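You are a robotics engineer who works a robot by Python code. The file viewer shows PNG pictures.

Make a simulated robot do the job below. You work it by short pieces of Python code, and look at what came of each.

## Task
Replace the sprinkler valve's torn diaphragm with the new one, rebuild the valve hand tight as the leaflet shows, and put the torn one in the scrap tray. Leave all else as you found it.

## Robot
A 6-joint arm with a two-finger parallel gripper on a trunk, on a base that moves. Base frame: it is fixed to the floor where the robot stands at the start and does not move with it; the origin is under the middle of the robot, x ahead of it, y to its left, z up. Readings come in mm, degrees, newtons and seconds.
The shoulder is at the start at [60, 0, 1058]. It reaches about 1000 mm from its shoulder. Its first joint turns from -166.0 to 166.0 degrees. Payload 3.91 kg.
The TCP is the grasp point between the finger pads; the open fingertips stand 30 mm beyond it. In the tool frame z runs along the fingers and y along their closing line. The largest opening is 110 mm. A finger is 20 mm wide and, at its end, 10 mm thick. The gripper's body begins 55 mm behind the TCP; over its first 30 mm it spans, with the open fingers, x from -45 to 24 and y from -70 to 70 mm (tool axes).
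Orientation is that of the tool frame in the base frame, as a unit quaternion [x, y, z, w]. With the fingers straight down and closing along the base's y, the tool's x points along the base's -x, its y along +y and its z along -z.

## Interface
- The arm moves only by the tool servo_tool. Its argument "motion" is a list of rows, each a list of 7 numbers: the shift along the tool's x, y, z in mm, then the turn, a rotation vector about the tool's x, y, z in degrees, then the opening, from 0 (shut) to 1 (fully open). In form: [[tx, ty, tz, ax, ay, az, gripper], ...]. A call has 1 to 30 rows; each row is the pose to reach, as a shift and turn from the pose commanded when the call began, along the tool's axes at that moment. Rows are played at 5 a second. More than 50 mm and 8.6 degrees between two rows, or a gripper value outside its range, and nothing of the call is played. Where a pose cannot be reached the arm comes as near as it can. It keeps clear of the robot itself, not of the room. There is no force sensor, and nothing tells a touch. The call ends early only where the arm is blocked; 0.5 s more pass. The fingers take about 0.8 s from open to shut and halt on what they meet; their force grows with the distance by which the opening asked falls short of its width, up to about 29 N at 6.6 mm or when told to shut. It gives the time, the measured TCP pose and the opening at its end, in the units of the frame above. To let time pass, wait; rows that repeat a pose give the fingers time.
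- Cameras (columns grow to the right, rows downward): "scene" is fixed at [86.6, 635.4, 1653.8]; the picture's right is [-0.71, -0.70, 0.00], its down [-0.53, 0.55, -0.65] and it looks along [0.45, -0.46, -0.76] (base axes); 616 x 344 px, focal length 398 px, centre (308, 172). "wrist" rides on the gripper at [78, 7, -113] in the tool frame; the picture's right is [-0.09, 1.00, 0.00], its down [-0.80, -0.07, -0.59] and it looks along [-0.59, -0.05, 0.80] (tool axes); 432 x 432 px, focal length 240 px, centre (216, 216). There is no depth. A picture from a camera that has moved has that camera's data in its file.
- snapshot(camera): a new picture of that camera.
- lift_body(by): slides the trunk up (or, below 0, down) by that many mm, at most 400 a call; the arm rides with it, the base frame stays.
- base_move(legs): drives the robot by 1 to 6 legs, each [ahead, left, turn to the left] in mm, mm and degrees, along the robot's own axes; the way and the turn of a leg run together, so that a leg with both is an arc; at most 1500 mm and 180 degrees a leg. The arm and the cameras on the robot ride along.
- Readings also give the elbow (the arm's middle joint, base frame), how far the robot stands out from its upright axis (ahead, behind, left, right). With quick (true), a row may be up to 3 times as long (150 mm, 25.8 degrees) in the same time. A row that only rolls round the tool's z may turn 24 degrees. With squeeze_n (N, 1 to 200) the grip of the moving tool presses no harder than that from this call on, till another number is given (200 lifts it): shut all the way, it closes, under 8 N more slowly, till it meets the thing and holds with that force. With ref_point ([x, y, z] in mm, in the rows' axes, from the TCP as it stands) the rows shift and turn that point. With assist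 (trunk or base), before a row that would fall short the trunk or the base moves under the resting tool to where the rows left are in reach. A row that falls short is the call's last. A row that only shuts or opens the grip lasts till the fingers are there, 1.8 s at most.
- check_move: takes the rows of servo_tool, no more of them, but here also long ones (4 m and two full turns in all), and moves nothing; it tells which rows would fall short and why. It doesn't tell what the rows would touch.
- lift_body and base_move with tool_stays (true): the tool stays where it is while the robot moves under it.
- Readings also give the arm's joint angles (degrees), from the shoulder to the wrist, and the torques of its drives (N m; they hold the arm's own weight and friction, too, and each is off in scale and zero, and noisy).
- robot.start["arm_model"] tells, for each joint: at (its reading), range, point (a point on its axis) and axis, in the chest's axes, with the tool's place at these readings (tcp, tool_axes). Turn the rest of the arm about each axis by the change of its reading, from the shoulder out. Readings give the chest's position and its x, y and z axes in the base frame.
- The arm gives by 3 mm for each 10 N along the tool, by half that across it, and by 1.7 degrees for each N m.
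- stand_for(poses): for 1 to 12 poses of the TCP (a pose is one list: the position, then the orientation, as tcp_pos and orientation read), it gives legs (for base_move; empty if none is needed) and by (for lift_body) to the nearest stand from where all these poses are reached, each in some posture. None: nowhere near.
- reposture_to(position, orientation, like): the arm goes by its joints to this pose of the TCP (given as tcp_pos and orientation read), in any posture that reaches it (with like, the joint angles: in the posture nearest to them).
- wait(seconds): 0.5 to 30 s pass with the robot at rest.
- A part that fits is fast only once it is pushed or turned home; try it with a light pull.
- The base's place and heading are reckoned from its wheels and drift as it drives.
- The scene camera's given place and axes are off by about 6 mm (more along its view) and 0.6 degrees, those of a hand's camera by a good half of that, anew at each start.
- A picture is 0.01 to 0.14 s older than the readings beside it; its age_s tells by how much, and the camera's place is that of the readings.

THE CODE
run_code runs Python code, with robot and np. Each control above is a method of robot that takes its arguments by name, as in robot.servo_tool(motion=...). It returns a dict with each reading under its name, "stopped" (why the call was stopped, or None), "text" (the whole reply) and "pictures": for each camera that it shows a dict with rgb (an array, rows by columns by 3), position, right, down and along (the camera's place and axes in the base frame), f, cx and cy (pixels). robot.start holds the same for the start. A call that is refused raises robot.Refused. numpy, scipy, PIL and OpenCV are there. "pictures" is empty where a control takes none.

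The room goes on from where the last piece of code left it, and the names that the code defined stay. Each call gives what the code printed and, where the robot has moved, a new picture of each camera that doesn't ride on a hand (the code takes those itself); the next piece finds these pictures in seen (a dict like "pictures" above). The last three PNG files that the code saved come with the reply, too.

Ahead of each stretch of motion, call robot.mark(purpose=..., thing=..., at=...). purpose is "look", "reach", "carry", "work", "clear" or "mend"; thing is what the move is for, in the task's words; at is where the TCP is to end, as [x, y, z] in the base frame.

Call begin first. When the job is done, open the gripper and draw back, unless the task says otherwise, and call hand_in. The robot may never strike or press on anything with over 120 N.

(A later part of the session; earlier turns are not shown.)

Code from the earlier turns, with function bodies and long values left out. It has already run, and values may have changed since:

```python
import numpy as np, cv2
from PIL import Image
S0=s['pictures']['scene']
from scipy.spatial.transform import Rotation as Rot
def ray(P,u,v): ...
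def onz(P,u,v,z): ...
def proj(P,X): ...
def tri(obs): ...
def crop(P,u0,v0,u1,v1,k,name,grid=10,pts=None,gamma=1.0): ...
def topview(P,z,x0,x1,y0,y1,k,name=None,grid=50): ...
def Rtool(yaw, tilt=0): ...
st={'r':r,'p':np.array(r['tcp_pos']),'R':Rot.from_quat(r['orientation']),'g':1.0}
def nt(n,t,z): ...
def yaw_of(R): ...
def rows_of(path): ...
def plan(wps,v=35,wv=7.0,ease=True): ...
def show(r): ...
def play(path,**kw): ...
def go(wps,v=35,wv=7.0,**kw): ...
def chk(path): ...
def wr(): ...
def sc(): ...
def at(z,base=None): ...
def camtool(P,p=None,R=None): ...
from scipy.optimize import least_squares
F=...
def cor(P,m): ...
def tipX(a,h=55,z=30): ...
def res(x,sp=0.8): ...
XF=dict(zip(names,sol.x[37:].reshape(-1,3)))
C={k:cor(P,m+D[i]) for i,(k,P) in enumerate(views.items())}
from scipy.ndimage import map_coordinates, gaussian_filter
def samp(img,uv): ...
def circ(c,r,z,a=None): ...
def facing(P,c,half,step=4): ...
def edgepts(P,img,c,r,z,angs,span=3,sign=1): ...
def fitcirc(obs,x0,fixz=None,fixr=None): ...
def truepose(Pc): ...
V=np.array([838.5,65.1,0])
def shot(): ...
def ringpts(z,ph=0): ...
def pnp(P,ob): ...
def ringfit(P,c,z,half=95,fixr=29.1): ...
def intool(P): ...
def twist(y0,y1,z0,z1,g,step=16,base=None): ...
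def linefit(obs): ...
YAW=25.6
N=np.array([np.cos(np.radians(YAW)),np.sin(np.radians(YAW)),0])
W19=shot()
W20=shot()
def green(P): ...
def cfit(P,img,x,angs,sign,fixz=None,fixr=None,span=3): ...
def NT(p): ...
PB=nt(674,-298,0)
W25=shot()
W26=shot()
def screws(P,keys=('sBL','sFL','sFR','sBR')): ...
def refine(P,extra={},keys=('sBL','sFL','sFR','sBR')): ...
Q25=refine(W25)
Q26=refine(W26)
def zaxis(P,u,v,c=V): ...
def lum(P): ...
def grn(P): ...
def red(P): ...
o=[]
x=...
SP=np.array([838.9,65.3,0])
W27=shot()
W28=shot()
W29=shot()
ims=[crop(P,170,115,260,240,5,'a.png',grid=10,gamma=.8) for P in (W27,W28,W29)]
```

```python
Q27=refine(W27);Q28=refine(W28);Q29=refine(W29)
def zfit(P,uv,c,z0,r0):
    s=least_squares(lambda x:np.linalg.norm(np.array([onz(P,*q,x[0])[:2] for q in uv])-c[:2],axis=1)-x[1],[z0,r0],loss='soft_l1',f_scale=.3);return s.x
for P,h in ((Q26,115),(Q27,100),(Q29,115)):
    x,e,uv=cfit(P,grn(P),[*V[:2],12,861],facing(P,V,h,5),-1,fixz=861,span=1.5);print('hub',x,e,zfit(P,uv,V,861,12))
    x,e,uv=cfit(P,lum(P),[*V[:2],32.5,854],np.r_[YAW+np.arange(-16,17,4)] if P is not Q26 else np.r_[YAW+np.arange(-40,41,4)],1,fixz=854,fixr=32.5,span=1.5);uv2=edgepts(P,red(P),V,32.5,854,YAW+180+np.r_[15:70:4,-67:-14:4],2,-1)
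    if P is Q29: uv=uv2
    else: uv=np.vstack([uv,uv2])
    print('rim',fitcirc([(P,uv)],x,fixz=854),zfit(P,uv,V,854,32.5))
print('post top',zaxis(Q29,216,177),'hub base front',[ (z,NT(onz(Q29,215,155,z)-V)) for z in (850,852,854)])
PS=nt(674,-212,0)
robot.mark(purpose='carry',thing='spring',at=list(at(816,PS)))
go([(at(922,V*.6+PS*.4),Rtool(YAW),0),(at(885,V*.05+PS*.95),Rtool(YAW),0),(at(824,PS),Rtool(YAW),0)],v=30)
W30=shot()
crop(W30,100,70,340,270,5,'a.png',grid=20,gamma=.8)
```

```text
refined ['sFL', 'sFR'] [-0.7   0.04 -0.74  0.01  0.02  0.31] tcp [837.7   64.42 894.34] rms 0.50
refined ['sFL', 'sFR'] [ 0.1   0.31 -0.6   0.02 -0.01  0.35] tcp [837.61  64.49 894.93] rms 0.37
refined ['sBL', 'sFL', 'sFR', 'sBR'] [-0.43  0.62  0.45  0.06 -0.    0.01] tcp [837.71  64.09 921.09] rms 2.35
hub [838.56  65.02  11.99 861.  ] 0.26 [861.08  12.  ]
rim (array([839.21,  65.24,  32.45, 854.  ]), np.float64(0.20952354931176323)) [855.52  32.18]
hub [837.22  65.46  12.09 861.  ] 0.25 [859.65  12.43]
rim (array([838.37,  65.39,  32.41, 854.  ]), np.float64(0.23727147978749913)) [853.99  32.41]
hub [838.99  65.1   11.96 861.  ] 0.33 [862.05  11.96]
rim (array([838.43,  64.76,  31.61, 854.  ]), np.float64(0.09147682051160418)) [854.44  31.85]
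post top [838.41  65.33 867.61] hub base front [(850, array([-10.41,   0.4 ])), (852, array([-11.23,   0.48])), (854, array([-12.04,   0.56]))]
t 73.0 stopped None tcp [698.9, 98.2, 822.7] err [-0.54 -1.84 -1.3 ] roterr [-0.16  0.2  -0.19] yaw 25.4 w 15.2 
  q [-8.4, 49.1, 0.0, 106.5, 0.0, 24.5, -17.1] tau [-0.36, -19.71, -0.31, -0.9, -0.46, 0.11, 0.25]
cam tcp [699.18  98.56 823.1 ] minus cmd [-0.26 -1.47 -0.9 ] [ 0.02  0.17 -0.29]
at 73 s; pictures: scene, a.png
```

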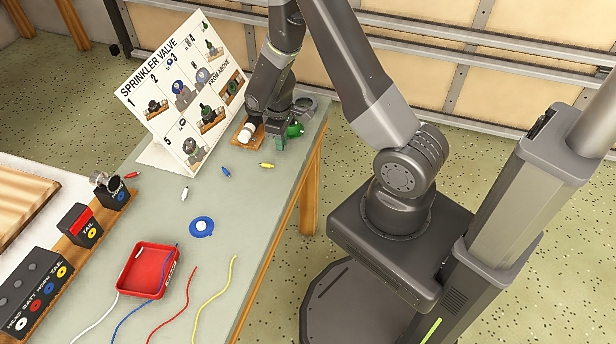

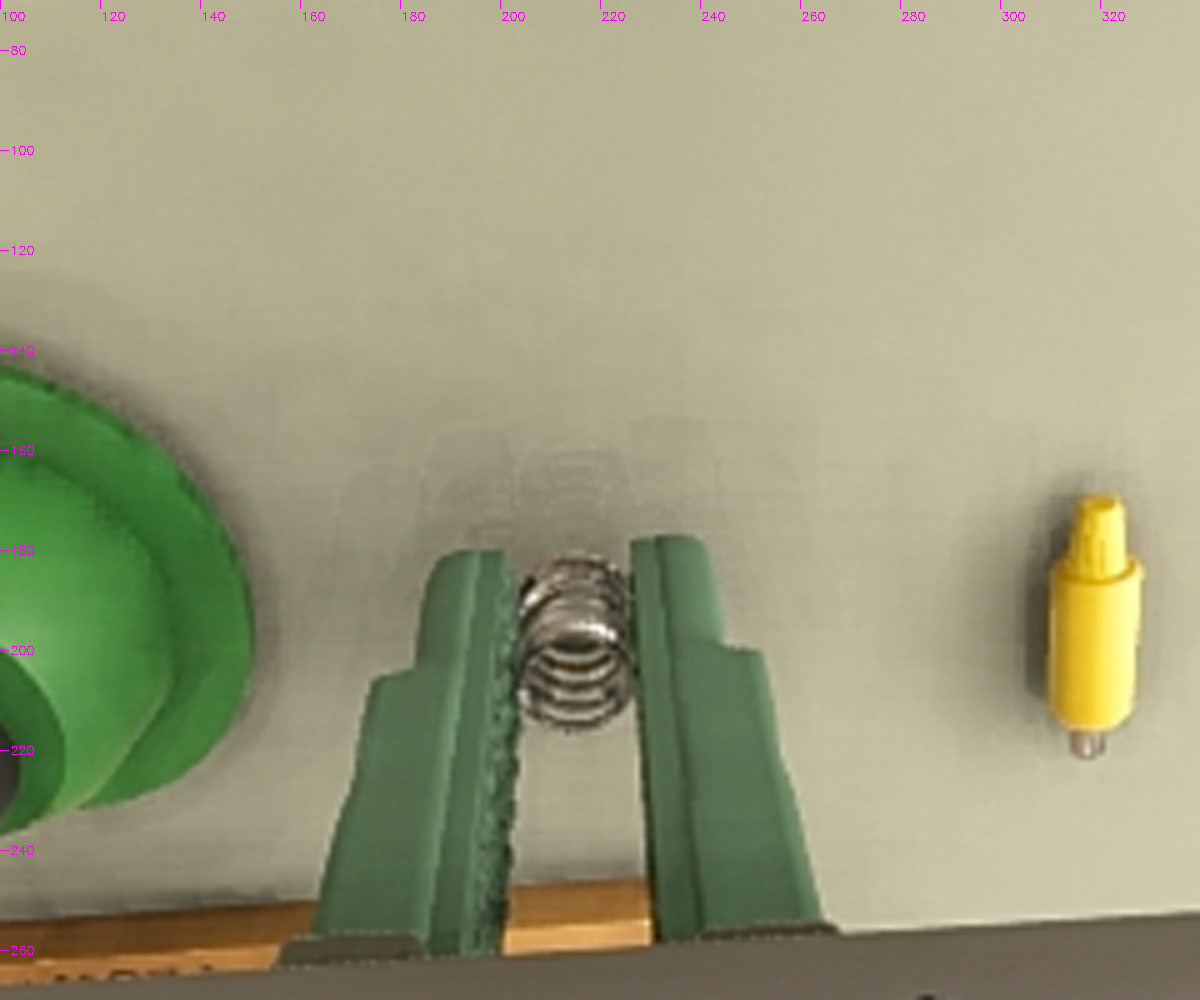

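```python
go([(at(815.8,PS),Rtool(YAW),0)],v=3)
W31=shot()
robot.mark(purpose='clear',thing='spring',at=list(at(860,PS)))
play([(st['p'],st['R'],0.3)])
W32=shot()
robot.mark(purpose='reach',thing='torn diaphragm',at=list(at(884)))
go([(at(850,PS),Rtool(YAW),0.3),(at(905,PS*.75+V*.25),Rtool(YAW),0.33),(at(915,PS*.2+V*.8),Rtool(YAW),0.35),(at(902,SP),Rtool(YAW),0.35)],v=30)
W33=shot();Q33=refine(W33)
ims=[crop(P,170,115,260,240,5,'a.png',grid=10,gamma=.8) for P in (W31,W32,W33)]
Image.fromarray(np.hstack(ims)).save('a.png')
crop(W33,0,0,432,290,3,'b.png',grid=20,pts=proj(Q33,circ(V,12,861)))
```

```text
t 74.2 stopped None tcp [700.9, 98.5, 814.1] err [ 1.46 -1.54 -1.7 ] roterr [-0.16  0.2  -0.19] yaw 25.4 w 15.2 
  q [-8.5, 50.4, 0.0, 106.3, 0.0, 23.4, -17.1] tau [-0.44, -18.81, -0.21, -1.19, -0.56, 0.12, 0.15]
cam tcp [699.5   99.05 814.87] minus cmd [ 0.06 -0.99 -0.93] [ 0.02  0.19 -0.21]
t 74.9 stopped None tcp [701.1, 98.0, 814.5] err [ 1.66 -2.04 -1.3 ] roterr [-0.05  0.22 -0.19] yaw 25.4 w 33.3 
  q [-8.4, 50.3, 0.0, 106.3, 0.0, 23.6, -17.2] tau [0.07, -19.32, -0.04, -1.44, -0.47, 0.17, 0.17]
cam tcp [699.7   98.62 815.2 ] minus cmd [ 0.26 -1.42 -0.6 ] [ 0.    0.24 -0.22]
t 77.6 stopped None tcp [837.8, 65.9, 901.0] err [-1.1  0.6 -1. ] roterr [ 0.11  0.03 -0.19] yaw 25.4 w 38.1 
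  q [-2.7, 49.2, 0.0, 80.8, 0.1, 49.9, -23.0] tau [-0.13, -22.55, -0.6, -4.6, -0.82, 0.16, 0.16]
cam tcp [837.6   66.33 901.31] minus cmd [-1.3   1.03 -0.69] [ 0.12  0.04 -0.22]
refined ['sFL', 'sFR'] [-0.22 -0.76 -0.01 -0.04  0.01  0.32] tcp [837.38  65.58 901.3 ] rms 0.40
at 78 s; pictures: scene, a.png, b.png
```

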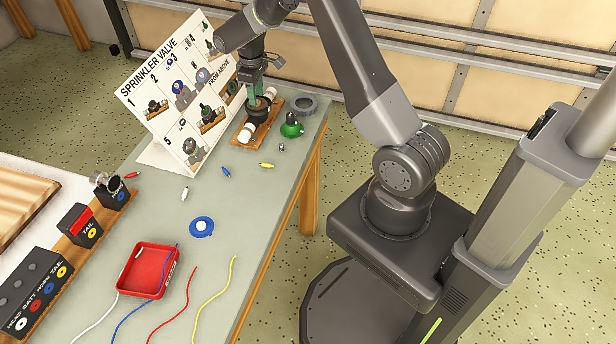

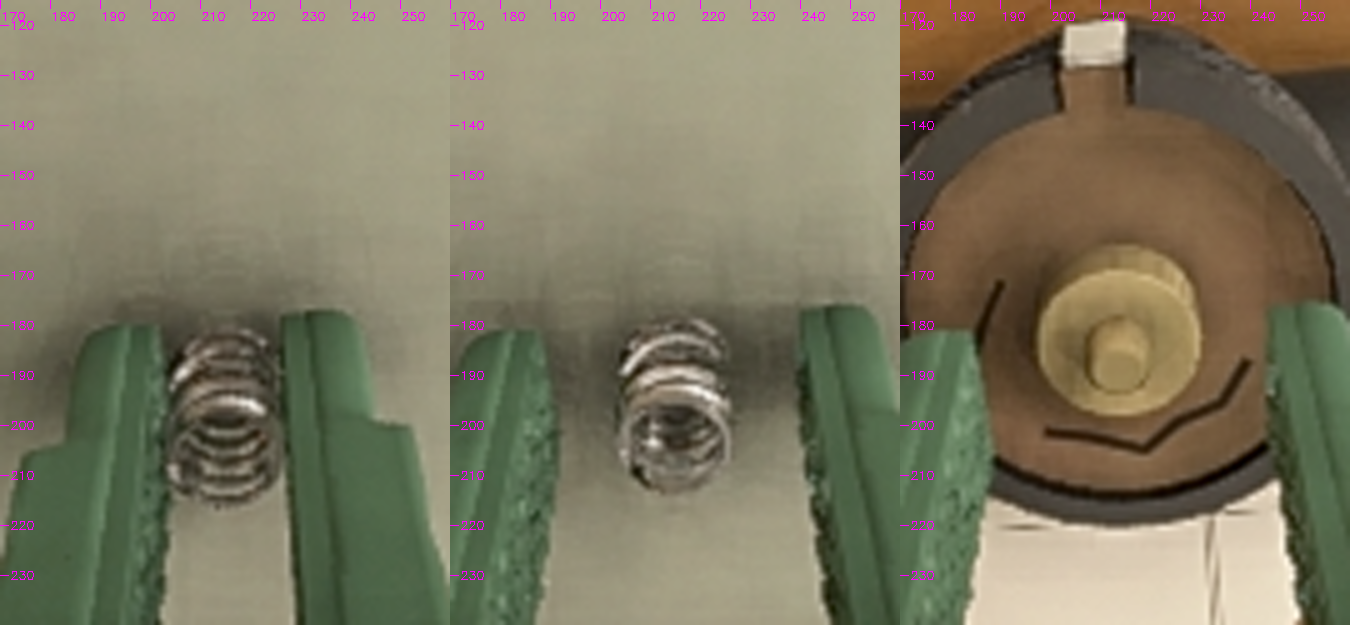

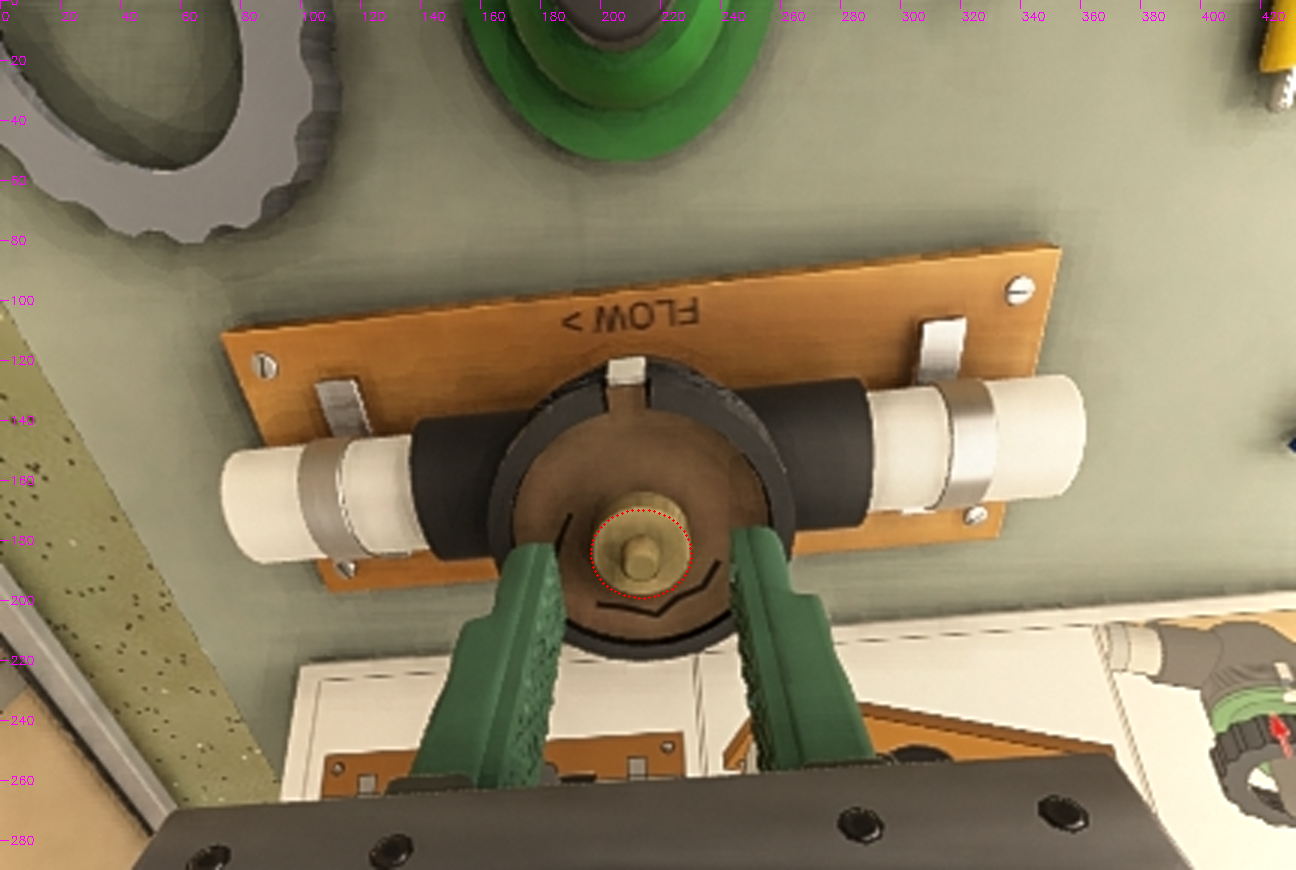

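```python
go([(at(885,SP),Rtool(YAW),0.32)],v=8)
W34=shot()
play([(at(885,SP),Rtool(YAW),0)],squeeze_n=20)
W35=shot()
robot.mark(purpose='carry',thing='torn diaphragm',at=list(at(915,SP)))
go([(at(893,SP),Rtool(YAW),0),(at(918,SP),Rtool(YAW),0)],v=9)
W36=shot()
ims=[crop(P,155,110,275,250,4,'a.png',grid=10,gamma=.8) for P in (W34,W35,W36)]
Image.fromarray(np.hstack(ims)).save('a.png')
Sob=[(XF['cBL'],(230,141.5)),(XF['cFL'],(257.7,148.5)),(XF['cFR'],(285.3,99.5)),(XF['sBL'],(233.6,140.3)),(XF['sFL'],(255.2,145.3)),(XF['sFR'],(281.3,100)),(np.array([750.9,-183.2,780]),(331,98.7)),(XF['sol'],(254,86)),(XF['lbr'],(253.5,87.3))]
for uvW,uvS,P in (((388,30),(259.3,164.3),W19),((399,128),(222,166.7),W19)):
    Sob.append((onz(P,*uvW,785),uvS))
s=least_squares(lambda d:np.concatenate([(proj(cor(S0,d),X)-uv)/.5 for X,uv in Sob]+[d[:3]/12,d[3:]/.7]),np.zeros(6),loss='soft_l1');ms=s.x
Sc=cor(S0,ms);print(ms,[np.round(proj(Sc,X)-uv,1).tolist() for X,uv in Sob])
S2=cor(sc(),ms)
topview(S2,783,500,800,330,730,3.2,'b.png')
crop(S0,105,205,235,310,10,'c.png')
```

```text
t 78.9 stopped None tcp [838.2, 64.6, 885.7] err [-0.7 -0.7  0.7] roterr [ 0.17  0.27 -0.17] yaw 25.4 w 38.1 
  q [-2.7, 50.9, 0.0, 80.8, 0.1, 48.4, -23.0] tau [-0.16, -22.9, 0.05, -3.95, -0.77, 0.21, 0.19]
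cam tcp [837.83  64.56 885.43] minus cmd [-1.07 -0.74  0.43] [ 0.11  0.25 -0.11]
t 81.3 stopped None tcp [838.3, 64.7, 885.6] err [-0.6 -0.6  0.6] roterr [ 0.03 -0.11 -0.06] yaw 25.5 w 22.4 
  q [-2.8, 50.8, 0.0, 81.1, -0.1, 47.9, -22.9] tau [-0.02, -21.87, -0.33, -3.51, -0.65, 0.29, 0.09]
cam tcp [836.77  64.77 885.36] minus cmd [-2.13 -0.53  0.36] [-0.08 -0.15 -0.21]
t 82.9 stopped None tcp [839.4, 66.5, 918.4] err [0.5 1.2 0.4] roterr [ 0.14 -0.09 -0.06] yaw 25.5 w 22.3 
  q [-2.7, 47.5, 0.0, 80.5, 0.0, 51.8, -22.9] tau [-0.64, -21.72, -0.28, -5.09, -0.77, 0.16, 0.14]
cam tcp [838.11  65.3  918.81] minus cmd [-0.79 -0.    0.81] [ 0.   -0.09 -0.15]
[-2.48  7.3   3.03 -0.27  0.92 -0.23] [[-0.4, 0.0], [-0.9, 0.2], [-0.1, -0.2], [0.3, -0.5], [0.2, 0.9], [-0.1, -0.2], [0.6, -0.3], [0.0, 0.5], [0.0, 0.4], [-0.3, -0.4], [0.4, -0.1]]
at 83 s; pictures: scene, a.png, b.png, c.png
```

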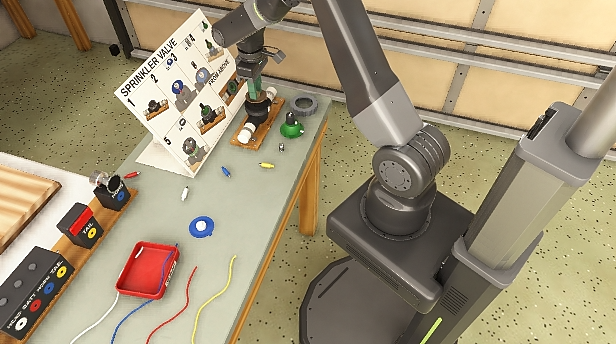

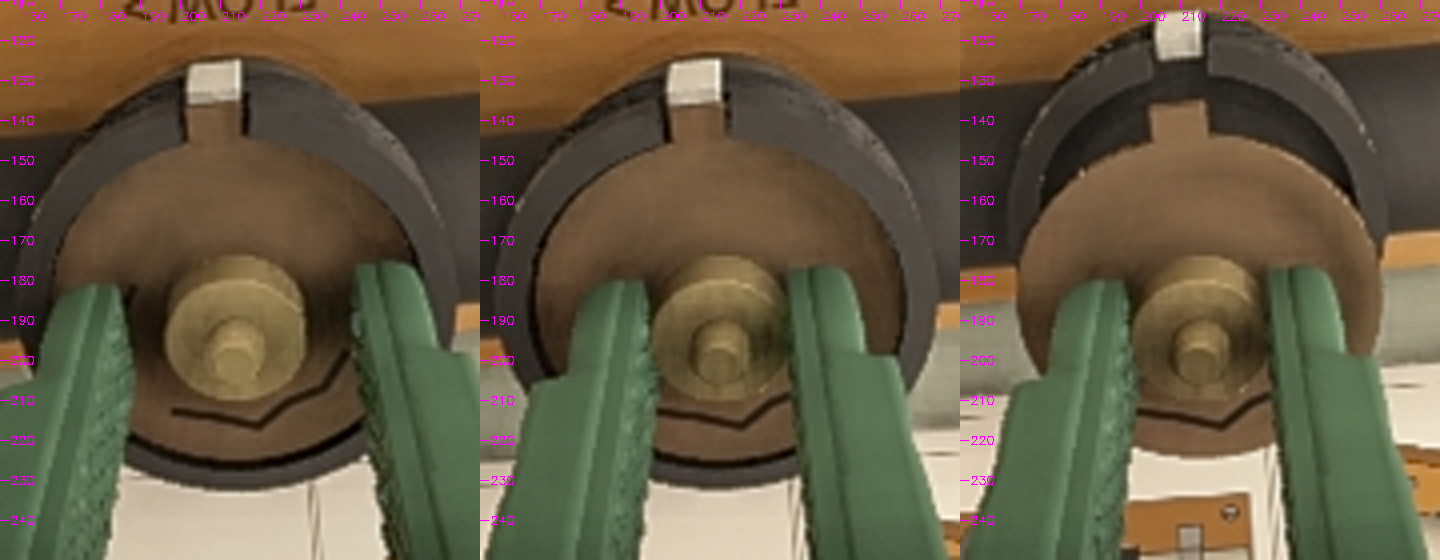

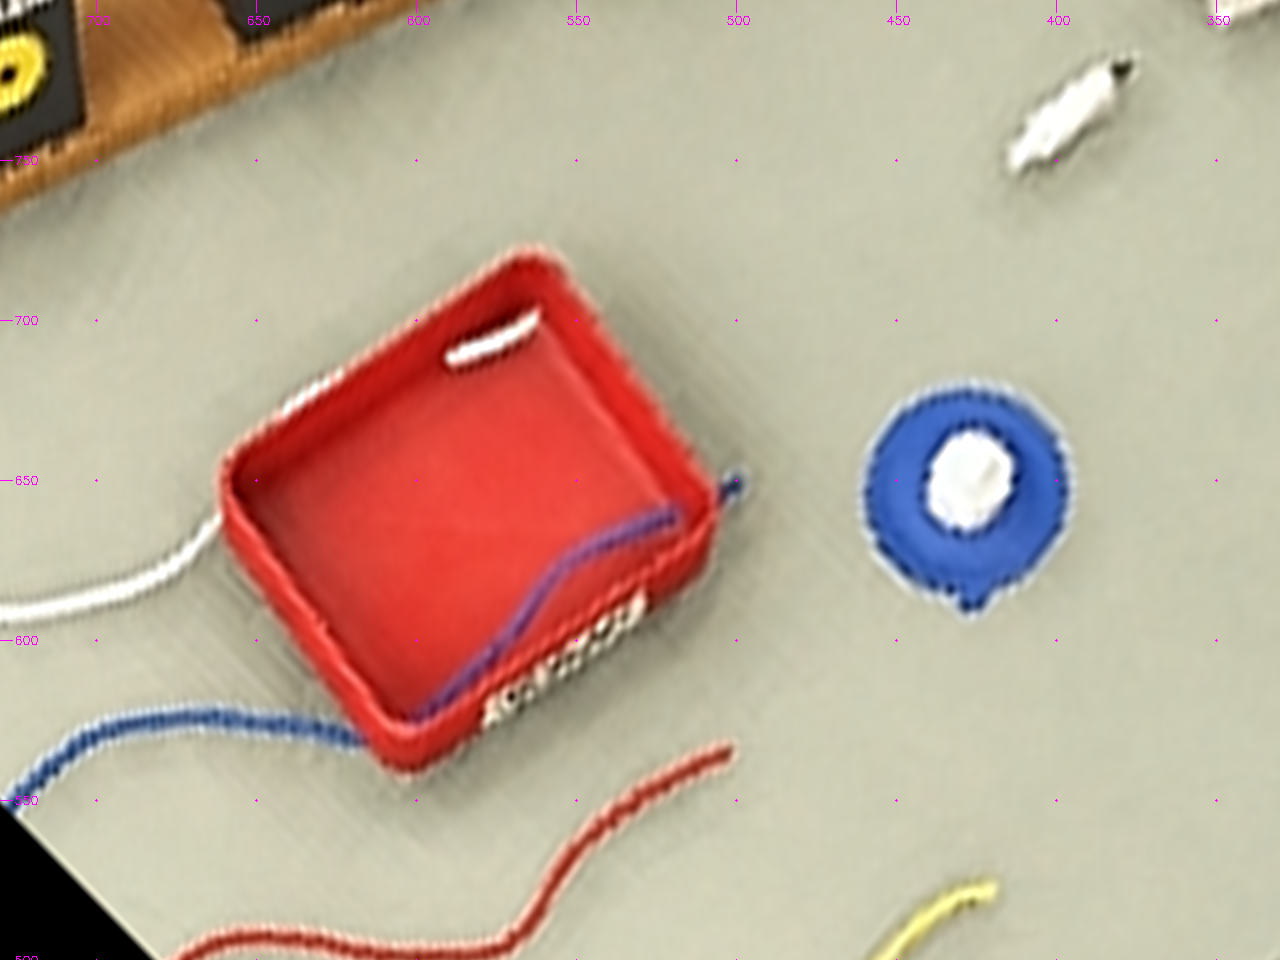

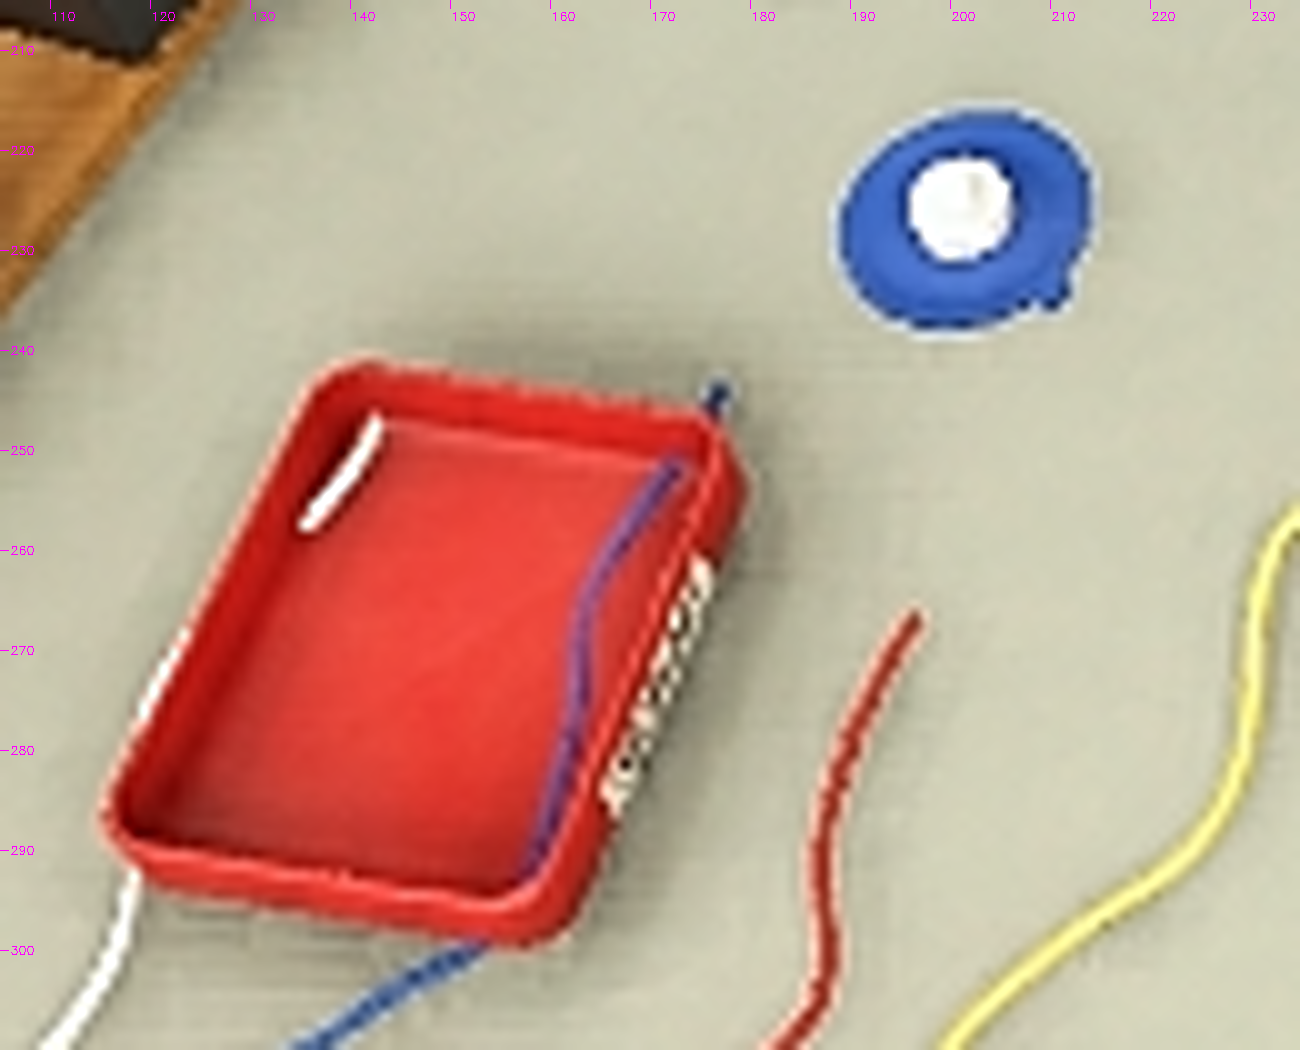

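```python
TR=np.array([634.,586,0])
robot.mark(purpose='carry',thing='torn diaphragm',at=list(at(820,TR)))
path=plan([(at(925,SP*.85+TR*.15),Rtool(27),0),(at(905,SP*.15+TR*.85),Rtool(32),0),(at(865,TR),Rtool(33),0)],v=45)
chk(path);play(path)
W37=shot()
crop(W37,0,0,432,290,3,'a.png',grid=20,pts=proj(W37,circ(TR,32,783)))
topview(W37,783,530,740,370,700,3.5,'b.png')
```

```text
every row is in reach
t 86.2 stopped None tcp [634.9, 585.2, 866.1] err [ 0.9 -0.8  1.1] roterr [ 0.1  -0.33  0.1 ] yaw 33.1 w 22.3 
  q [-61.6, 56.5, 0.0, 72.5, -0.3, 50.7, 28.4] tau [0.06, -24.07, 0.08, -5.08, -0.78, 0.25, 0.04]
cam tcp [634.43 584.98 866.62] minus cmd [ 0.43 -1.02  1.62] [ 0.03 -0.33  0.08]
at 86 s; pictures: scene, a.png, b.png
```

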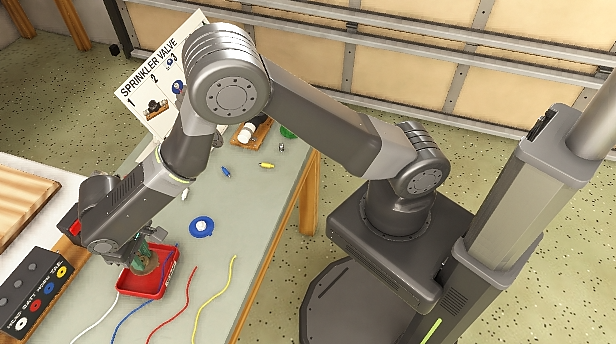

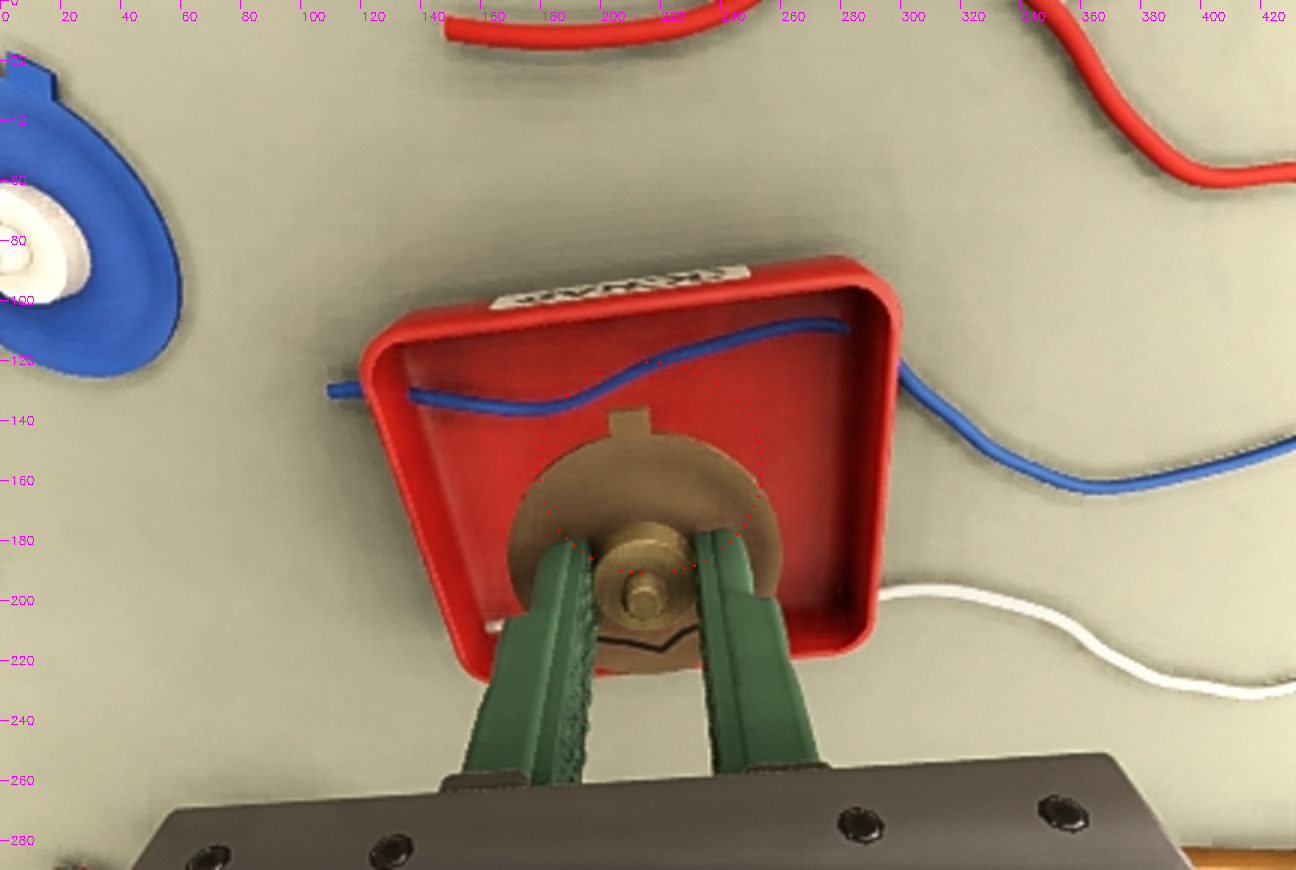

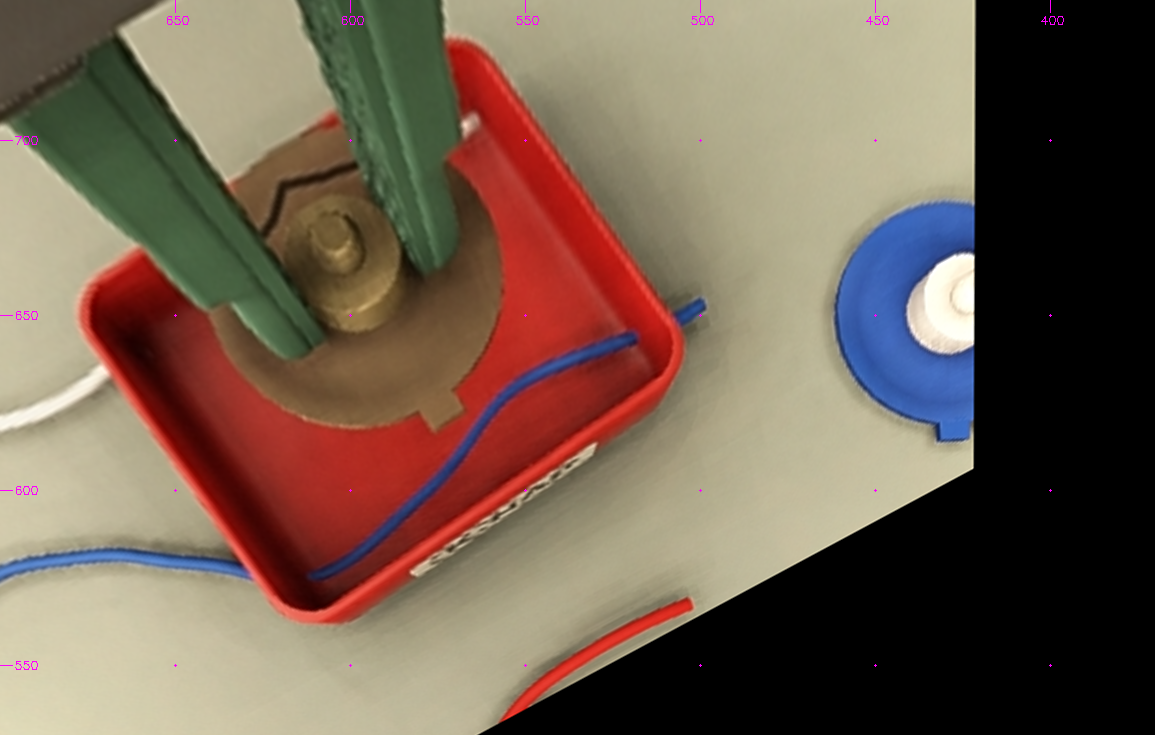

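```python
TR=np.array([641.,590,0])
go([(at(840,TR),Rtool(33),0),(at(818,TR),Rtool(33),0)],v=12)
W38=shot()
robot.mark(purpose='clear',thing='torn diaphragm',at=list(at(860,TR)))
play([(st['p'],st['R'],0.36)])
W39=shot()
ND=np.array([650.,428.5,0])
robot.mark(purpose='reach',thing='new diaphragm',at=list(at(840,ND)))
go([(at(860,TR),Rtool(31),0.36),(at(868,TR*.35+ND*.65),Rtool(10),0.36),(at(845,ND),Rtool(0),0.36)],v=32)
W40=shot()
ims=[crop(P,130,100,300,250,4,'a.png',grid=10,gamma=.8) for P in (W38,W39)]
Image.fromarray(np.hstack(ims)).save('a.png')
crop(W40,155,105,275,235,9,'b.png',grid=10)
crop(W40,0,0,432,290,3,'c.png',grid=20)
```

```text
t 87.7 stopped None tcp [640.8, 588.0, 818.3] err [-0.2 -2.   0.3] roterr [ 0.07 -0.22  0.1 ] yaw 33.1 w 22.3 
  q [-61.2, 61.8, 0.0, 71.0, -0.2, 47.0, 28.0] tau [-0.64, -23.29, -0.22, -4.01, -0.71, 0.18, 0.12]
cam tcp [640.32 588.41 819.33] minus cmd [-0.68 -1.59  1.33] [ 0.   -0.27  0.07]
t 89.2 stopped None tcp [642.4, 586.6, 817.0] err [ 1.4 -3.4 -1. ] roterr [-0.15 -0.28  0.1 ] yaw 33.1 w 39.4 
  q [-61.0, 61.9, 0.0, 71.0, -0.2, 46.9, 27.9] tau [0.39, -25.47, 0.13, -3.77, -0.76, 0.1, 0.06]
cam tcp [640.94 588.54 817.06] minus cmd [-0.06 -1.46 -0.94] [-0.06 -0.25  0.12]
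t 91.4 stopped None tcp [650.5, 429.7, 842.8] err [ 0.5  1.2 -2.2] roterr [ 0.11 -0.11  0.  ] yaw 0.0 w 39.4 
  q [-50.4, 50.6, 0.0, 93.5, -0.1, 35.8, 50.3] tau [0.08, -21.4, -0.02, -3.16, -0.61, 0.16, 0.12]
cam tcp [650.32 428.9  843.59] minus cmd [ 0.32  0.4  -1.41] [-0.02 -0.07 -0.11]
at 91 s; pictures: scene, a.png, b.png, c.png
```

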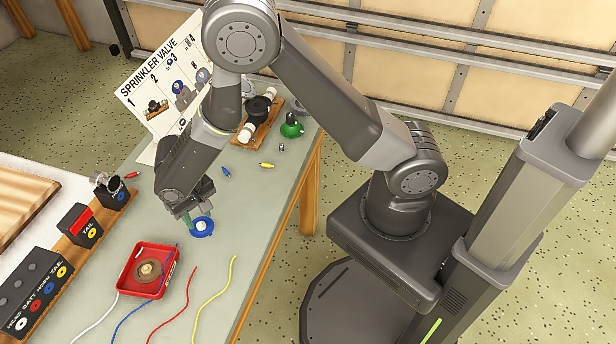

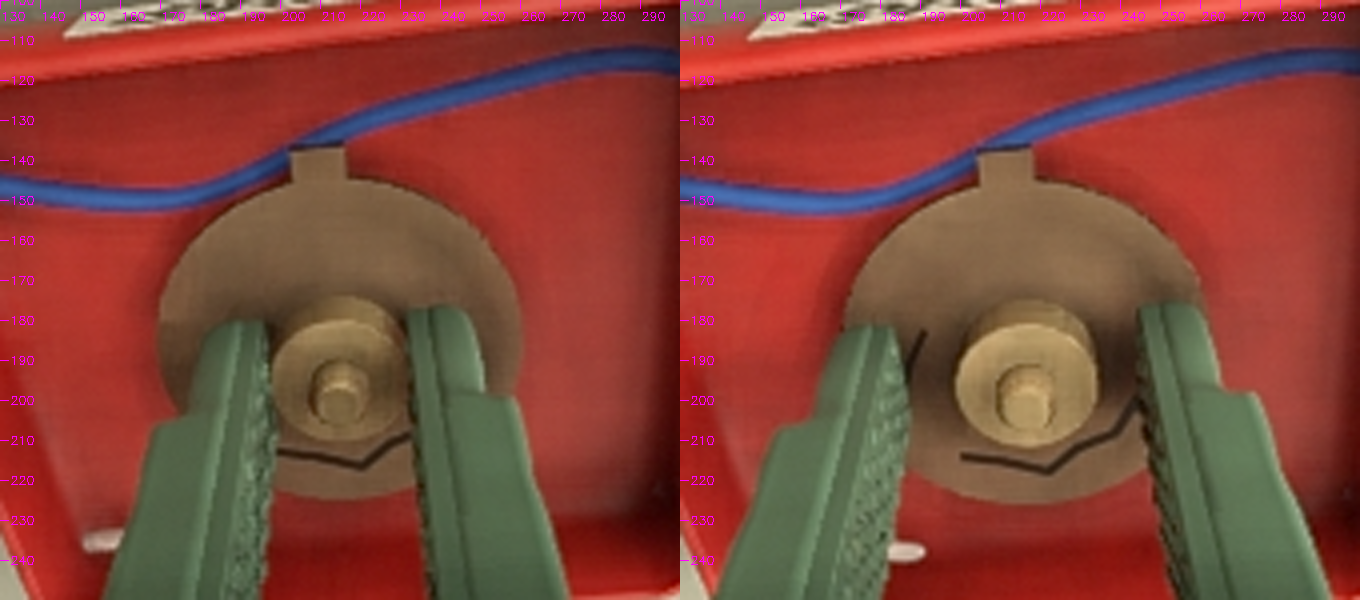

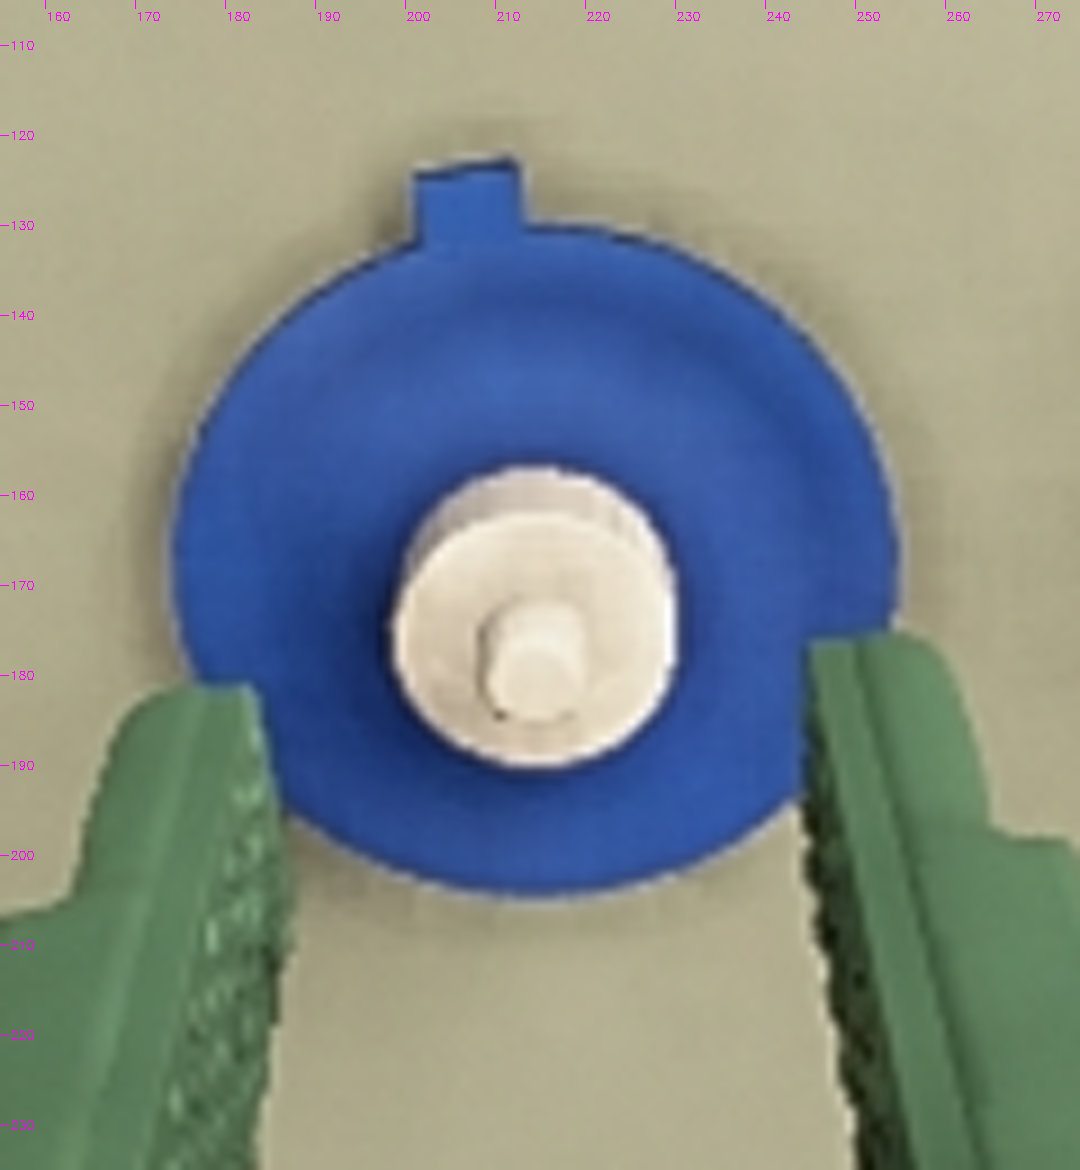

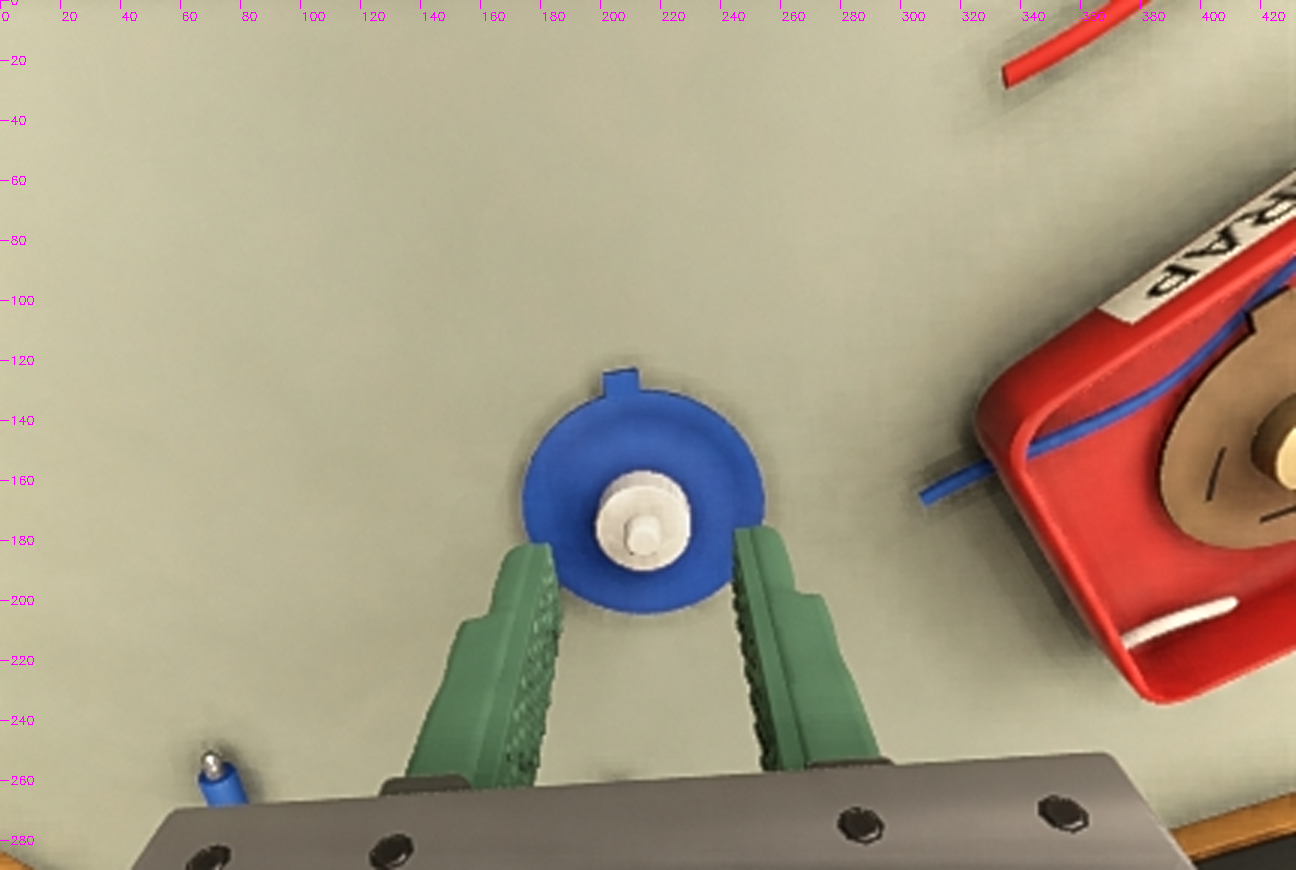

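```python
def blue(P): a=P['rgb'].astype(float);return a[...,2]-a[...,0]
def tabdir(P,img,x,a0,sign):
    # both sides of the tab, at 2..4 mm beyond the rim; sign>0: the part is brighter in img
    out=[]
    for rr in (x[2]+1.8,x[2]+2.6,x[2]+3.4):
        a=a0+np.arange(-16,16.01,.1);v=gaussian_filter(samp(img,proj(P,circ(x,rr,x[3],a)))*sign,6);g=np.gradient(v)
        out.append((a[np.argmax(g[5:160])+5],a[np.argmin(g[160:-5])+160]))
    out=np.array(out);return out.mean().round(2),(np.radians(np.diff(out,axis=1).mean())*(x[2]+2.6)).round(2)
I37=intool(W37)
an=180+np.r_[14:88:3,-88:-14:3,170:192:4]
for z in (-32,-33,-34):
    x,e,uv=cfit(I37,grn(W37),[1,0,31.5,z],an,-1,fixz=z,span=2);print('old in hand',x,e,tabdir(I37,grn(W37),x,180,1))
x,e,uv=cfit(intool(W36),grn(W36),[1,0,12,-24],180+np.r_[-40:41:5,140:221:5],-1,fixr=12,span=1.2);print('hub in hand',x,e)
Q34=refine(W34);Q35=refine(W35);Q36=refine(W36)
an=180+np.r_[18:100:3,-95:-18:3,140:222:4]
for z in (782,784,786):
    x,e,uv=cfit(W40,blue(W40),[*ND[:2],31.5,z],an,-1,fixz=z);print('new',x,e,tabdir(W40,blue(W40),x,183,1))
x,e,uv=cfit(W40,W40['rgb'][...,0].astype(float),[*ND[:2],12,793],np.r_[-90:91:5],-1,fixr=12,span=1.5);print('new hub',x,e)
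o=[(W40,cfit(W40,blue(W40),[*ND[:2],31.5,784],an,-1,fixz=784)[2]),(W37,cfit(W37,blue(W37),[*ND[:2],31.5,784],np.r_[5:160:4],-1,fixz=784)[2])]
print('two views',fitcirc(o,[*ND[:2],31.5,784]))
```

```text
old in hand [  0.54   0.12  32.33 -32.  ] 0.51 (np.float64(180.18), np.float64(8.47))
old in hand [  1.14   0.06  32.58 -33.  ] 0.49 (np.float64(180.17), np.float64(8.51))
old in hand [  1.7    0.03  32.76 -34.  ] 0.52 (np.float64(180.27), np.float64(8.56))
hub in hand [ -0.35   0.9   12.   -23.88] 0.31
refined ['sFL', 'sFR'] [-0.09  0.59 -0.19  0.03  0.01  0.23] tcp [837.74  65.15 885.25] rms 0.32
refined ['sFL', 'sFR'] [ 0.86  0.66 -0.03  0.03 -0.03  0.32] tcp [837.63  65.44 885.33] rms 0.53
refined ['sBL', 'sFL', 'sFR', 'sBR'] [-0.27  0.09  0.58  0.02 -0.02  0.03] tcp [837.84  65.39 919.39] rms 2.52
new [650.6  428.52  31.74 782.  ] 0.11 (np.float64(183.75), np.float64(8.53))
new [649.63 428.62  31.38 784.  ] 0.1 (np.float64(183.7), np.float64(8.42))
new [648.66 428.71  31.01 786.  ] 0.1 (np.float64(183.7), np.float64(8.33))
new hub [651.01 428.48  12.   790.34] 0.09
two views (array([651.13, 428.47,  31.94, 781.04]), np.float64(0.14561452982188264))
at 91 s; pictures: none, as the robot has not moved
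```

```python
ND=np.array([650.6,428.3,0])
go([(at(828,ND),Rtool(3.7),0.34),(at(815.5,ND),Rtool(3.7),0.32)],v=9)
W41=shot()
play([(st['p'],st['R'],0)],squeeze_n=20)
W42=shot()
robot.mark(purpose='carry',thing='new diaphragm',at=list(at(885,SP)))
path=plan([(at(850,ND),Rtool(4),0),(at(915,ND*.7+SP*.3),Rtool(12),0),(at(928,ND*.15+SP*.85),Rtool(23),0),(at(915,SP),Rtool(YAW),0)],v=42)
chk(path);play(path)
W43=shot();Q43=refine(W43,keys=('sFL','sFR'))
ims=[crop(P,155,100,275,240,5,'a.png',grid=10,gamma=.8) for P in (W42,W43)]
Image.fromarray(np.hstack(ims)).save('a.png')
an=180+np.r_[16:85:3,-85:-16:3,168:194:3]
for P in (W42,W43):
    I=intool(P);x,e,uv=cfit(I,blue(P),[0,0,31.7,-32.5],an,-1,fixr=31.7,span=2);print('in hand',x,e,tabdir(I,blue(P),x,180,1))
```

```text
t 92.8 stopped None tcp [651.2, 427.4, 814.7] err [ 0.6 -0.9 -0.8] roterr [-0.23  0.11 -0.03] yaw 3.7 w 35.4 
  q [-50.3, 54.2, 0.0, 93.3, -0.1, 32.6, 46.4] tau [-0.15, -21.61, -0.51, -2.21, -0.57, 0.04, 0.09]
cam tcp [649.49 426.68 814.8 ] minus cmd [-1.11 -1.62 -0.7 ] [-0.16  0.    0.03]
t 94.0 stopped None tcp [651.4, 426.0, 815.3] err [ 0.8 -2.3 -0.2] roterr [-0.23 -0.01 -0.03] yaw 3.7 w 22.4 
  q [-50.4, 54.1, 0.0, 93.3, -0.2, 32.6, 46.7] tau [-0.39, -21.16, -0.16, -1.91, -0.47, 0.07, 0.16]
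cam tcp [649.46 427.11 816.25] minus cmd [-1.14 -1.19  0.75] [-0.07 -0.04 -0.07]
every row is in reach
t 97.6 stopped None tcp [840.7, 65.0, 915.6] err [ 1.8 -0.3  0.6] roterr [0.   0.   0.17] yaw 25.8 w 22.5 
  q [-2.6, 48.1, 0.0, 80.1, 0.1, 51.8, -23.3] tau [0.1, -22.52, -0.21, -4.33, -0.84, 0.08, 0.14]
cam tcp [840.43  63.99 917.06] minus cmd [ 1.53 -1.31  2.06] [0.09 0.07 0.02]
refined ['sFL', 'sFR'] [-0.69 -0.24 -1.78 -0.01  0.02  0.32] tcp [839.73  63.76 915.28] rms 0.91
in hand [ -0.07   0.12  31.7  -33.17] 0.15 (np.float64(179.98), np.float64(8.4))
in hand [ -0.55   0.33  31.7  -32.77] 0.14 (np.float64(180.22), np.float64(8.84))
at 98 s; pictures: scene, a.png
```

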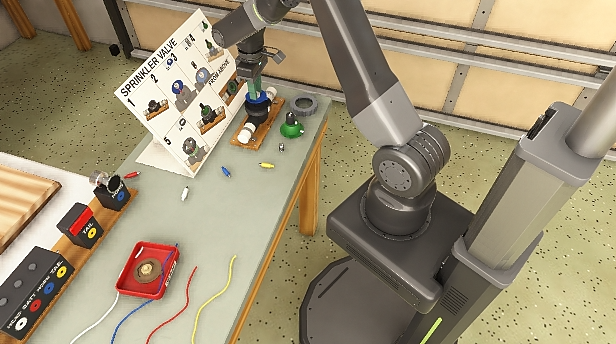

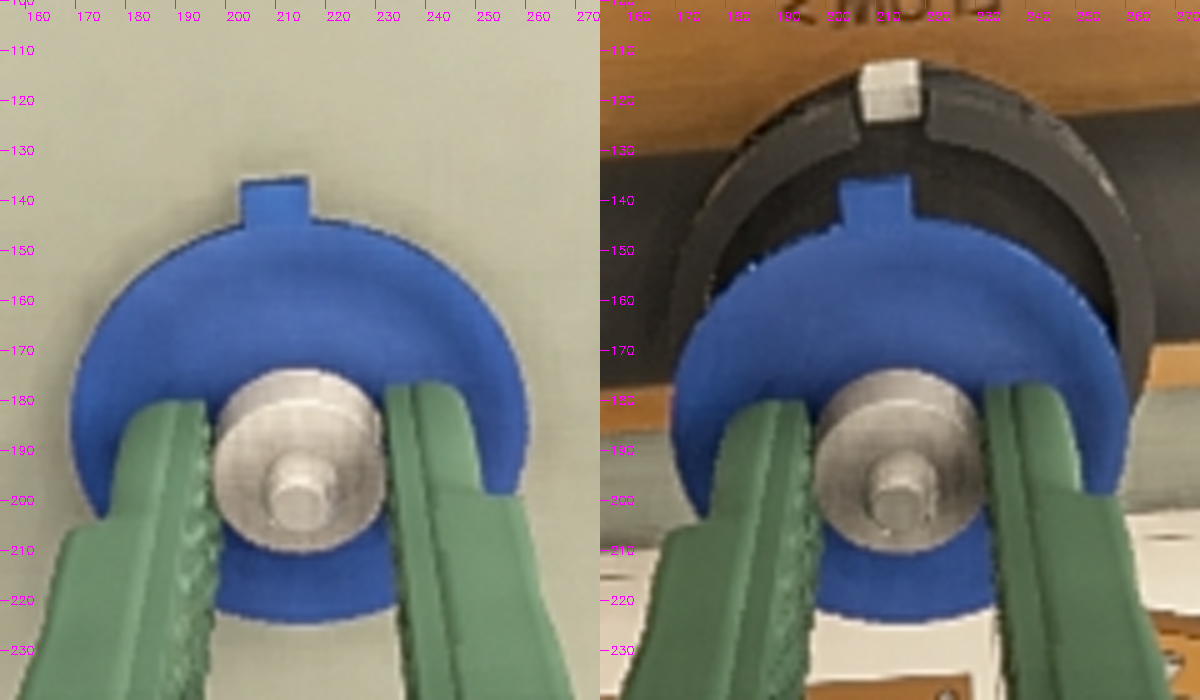

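```python
def markc(P,uv0):
    a=P['rgb'].astype(float).min(-1);uv=np.array(uv0,float);yy,xx=np.mgrid[0:432,0:432]+.5
    for it in range(3):
        mk=(abs(xx-uv[0])<10)&(abs(yy-uv[1])<8.5);wt=np.clip((a-90)/60,0,1)*mk;uv=np.array([(wt*xx).sum(),(wt*yy).sum()])/wt.sum()
    return uv
M0=at(845,V-N*38.5)
obs=[(P,*markc(P,proj(P,M0))) for P in (Q25,Q26,Q27,Q28,Q29,Q33,Q34,Q35,Q36)]
XM,rs=tri(obs);print(XM,NT(XM-V),[q.tolist() for q in rs])
XF['mark']=XM
def ref2(P): return refine(P,extra={'mark':markc(P,proj(P,XM))},keys=('sFL','sFR'))
for P in (W34,W35,W36,W43):
    Q_=ref2(P);print('   yaw',yaw_of(Q_['R']),'NT',NT(Q_['tcp']-V))
robot.mark(purpose='work',thing='new diaphragm: seat it',at=list(at(885)))
AIM=SP+np.array([-1.7,1.4,0])
go([(at(893,AIM),Rtool(25.4),0)],v=8)
W44=shot();Q44=ref2(W44);print('   yaw',yaw_of(Q44['R']),'NT',NT(Q44['tcp']-V))
ims=[crop(P,155,100,275,240,5,'a.png',grid=10,gamma=.7) for P in (W35,W44)]
Image.fromarray(np.hstack(ims)).save('a.png')
```

```text
[807.02  49.45 833.6 ] [-35.15  -0.51] [[0.1, -0.3], [-0.1, 0.1], [-0.5, 1.1], [-0.1, 0.6], [0.3, -0.6], [-0.1, 0.5], [0.0, 0.7], [0.2, 0.0], [0.2, -1.7]]
refined ['sFL', 'sFR', 'mark'] [ 0.05  0.66 -0.1   0.02  0.04  0.23] tcp [837.88  65.23 885.33] rms 0.52
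   yaw 25.720083666431496 NT [-0.5   0.38]
refined ['sFL', 'sFR', 'mark'] [ 0.84  0.76 -0.03  0.01 -0.03  0.31] tcp [837.61  65.53 885.33] rms 0.50
   yaw 25.702625651807256 NT [-0.62  0.77]
refined ['sFL', 'sFR', 'mark'] [-0.88  0.12 -0.23  0.01 -0.01  0.24] tcp [837.23  65.42 918.58] rms 0.71
   yaw 25.686472479981934 NT [-1.    0.84]
refined ['sFL', 'sFR', 'mark'] [-0.85 -0.36 -1.9   0.01 -0.01  0.33] tcp [839.58  63.64 915.16] rms 1.03
   yaw 25.94265391062699 NT [ 0.34 -1.79]
t 98.9 stopped None tcp [837.2, 66.3, 892.3] err [ 0.  -0.4 -0.7] roterr [0.   0.   0.37] yaw 25.8 w 22.5 
  q [-2.8, 50.0, 0.0, 81.1, 0.2, 48.9, -23.1] tau [-0.25, -22.26, -0.17, -4.72, -0.9, 0.2, 0.15]
cam tcp [837.42  66.67 892.86] minus cmd [ 0.22 -0.03 -0.14] [0.18 0.1  0.3 ]
refined ['sFL', 'sFR', 'mark'] [-1.   -0.92 -0.06 -0.06  0.02  0.25] tcp [836.42  65.75 892.8 ] rms 0.61
   yaw 25.950374563256197 NT [-1.59  1.49]
at 99 s; pictures: scene, a.png
```

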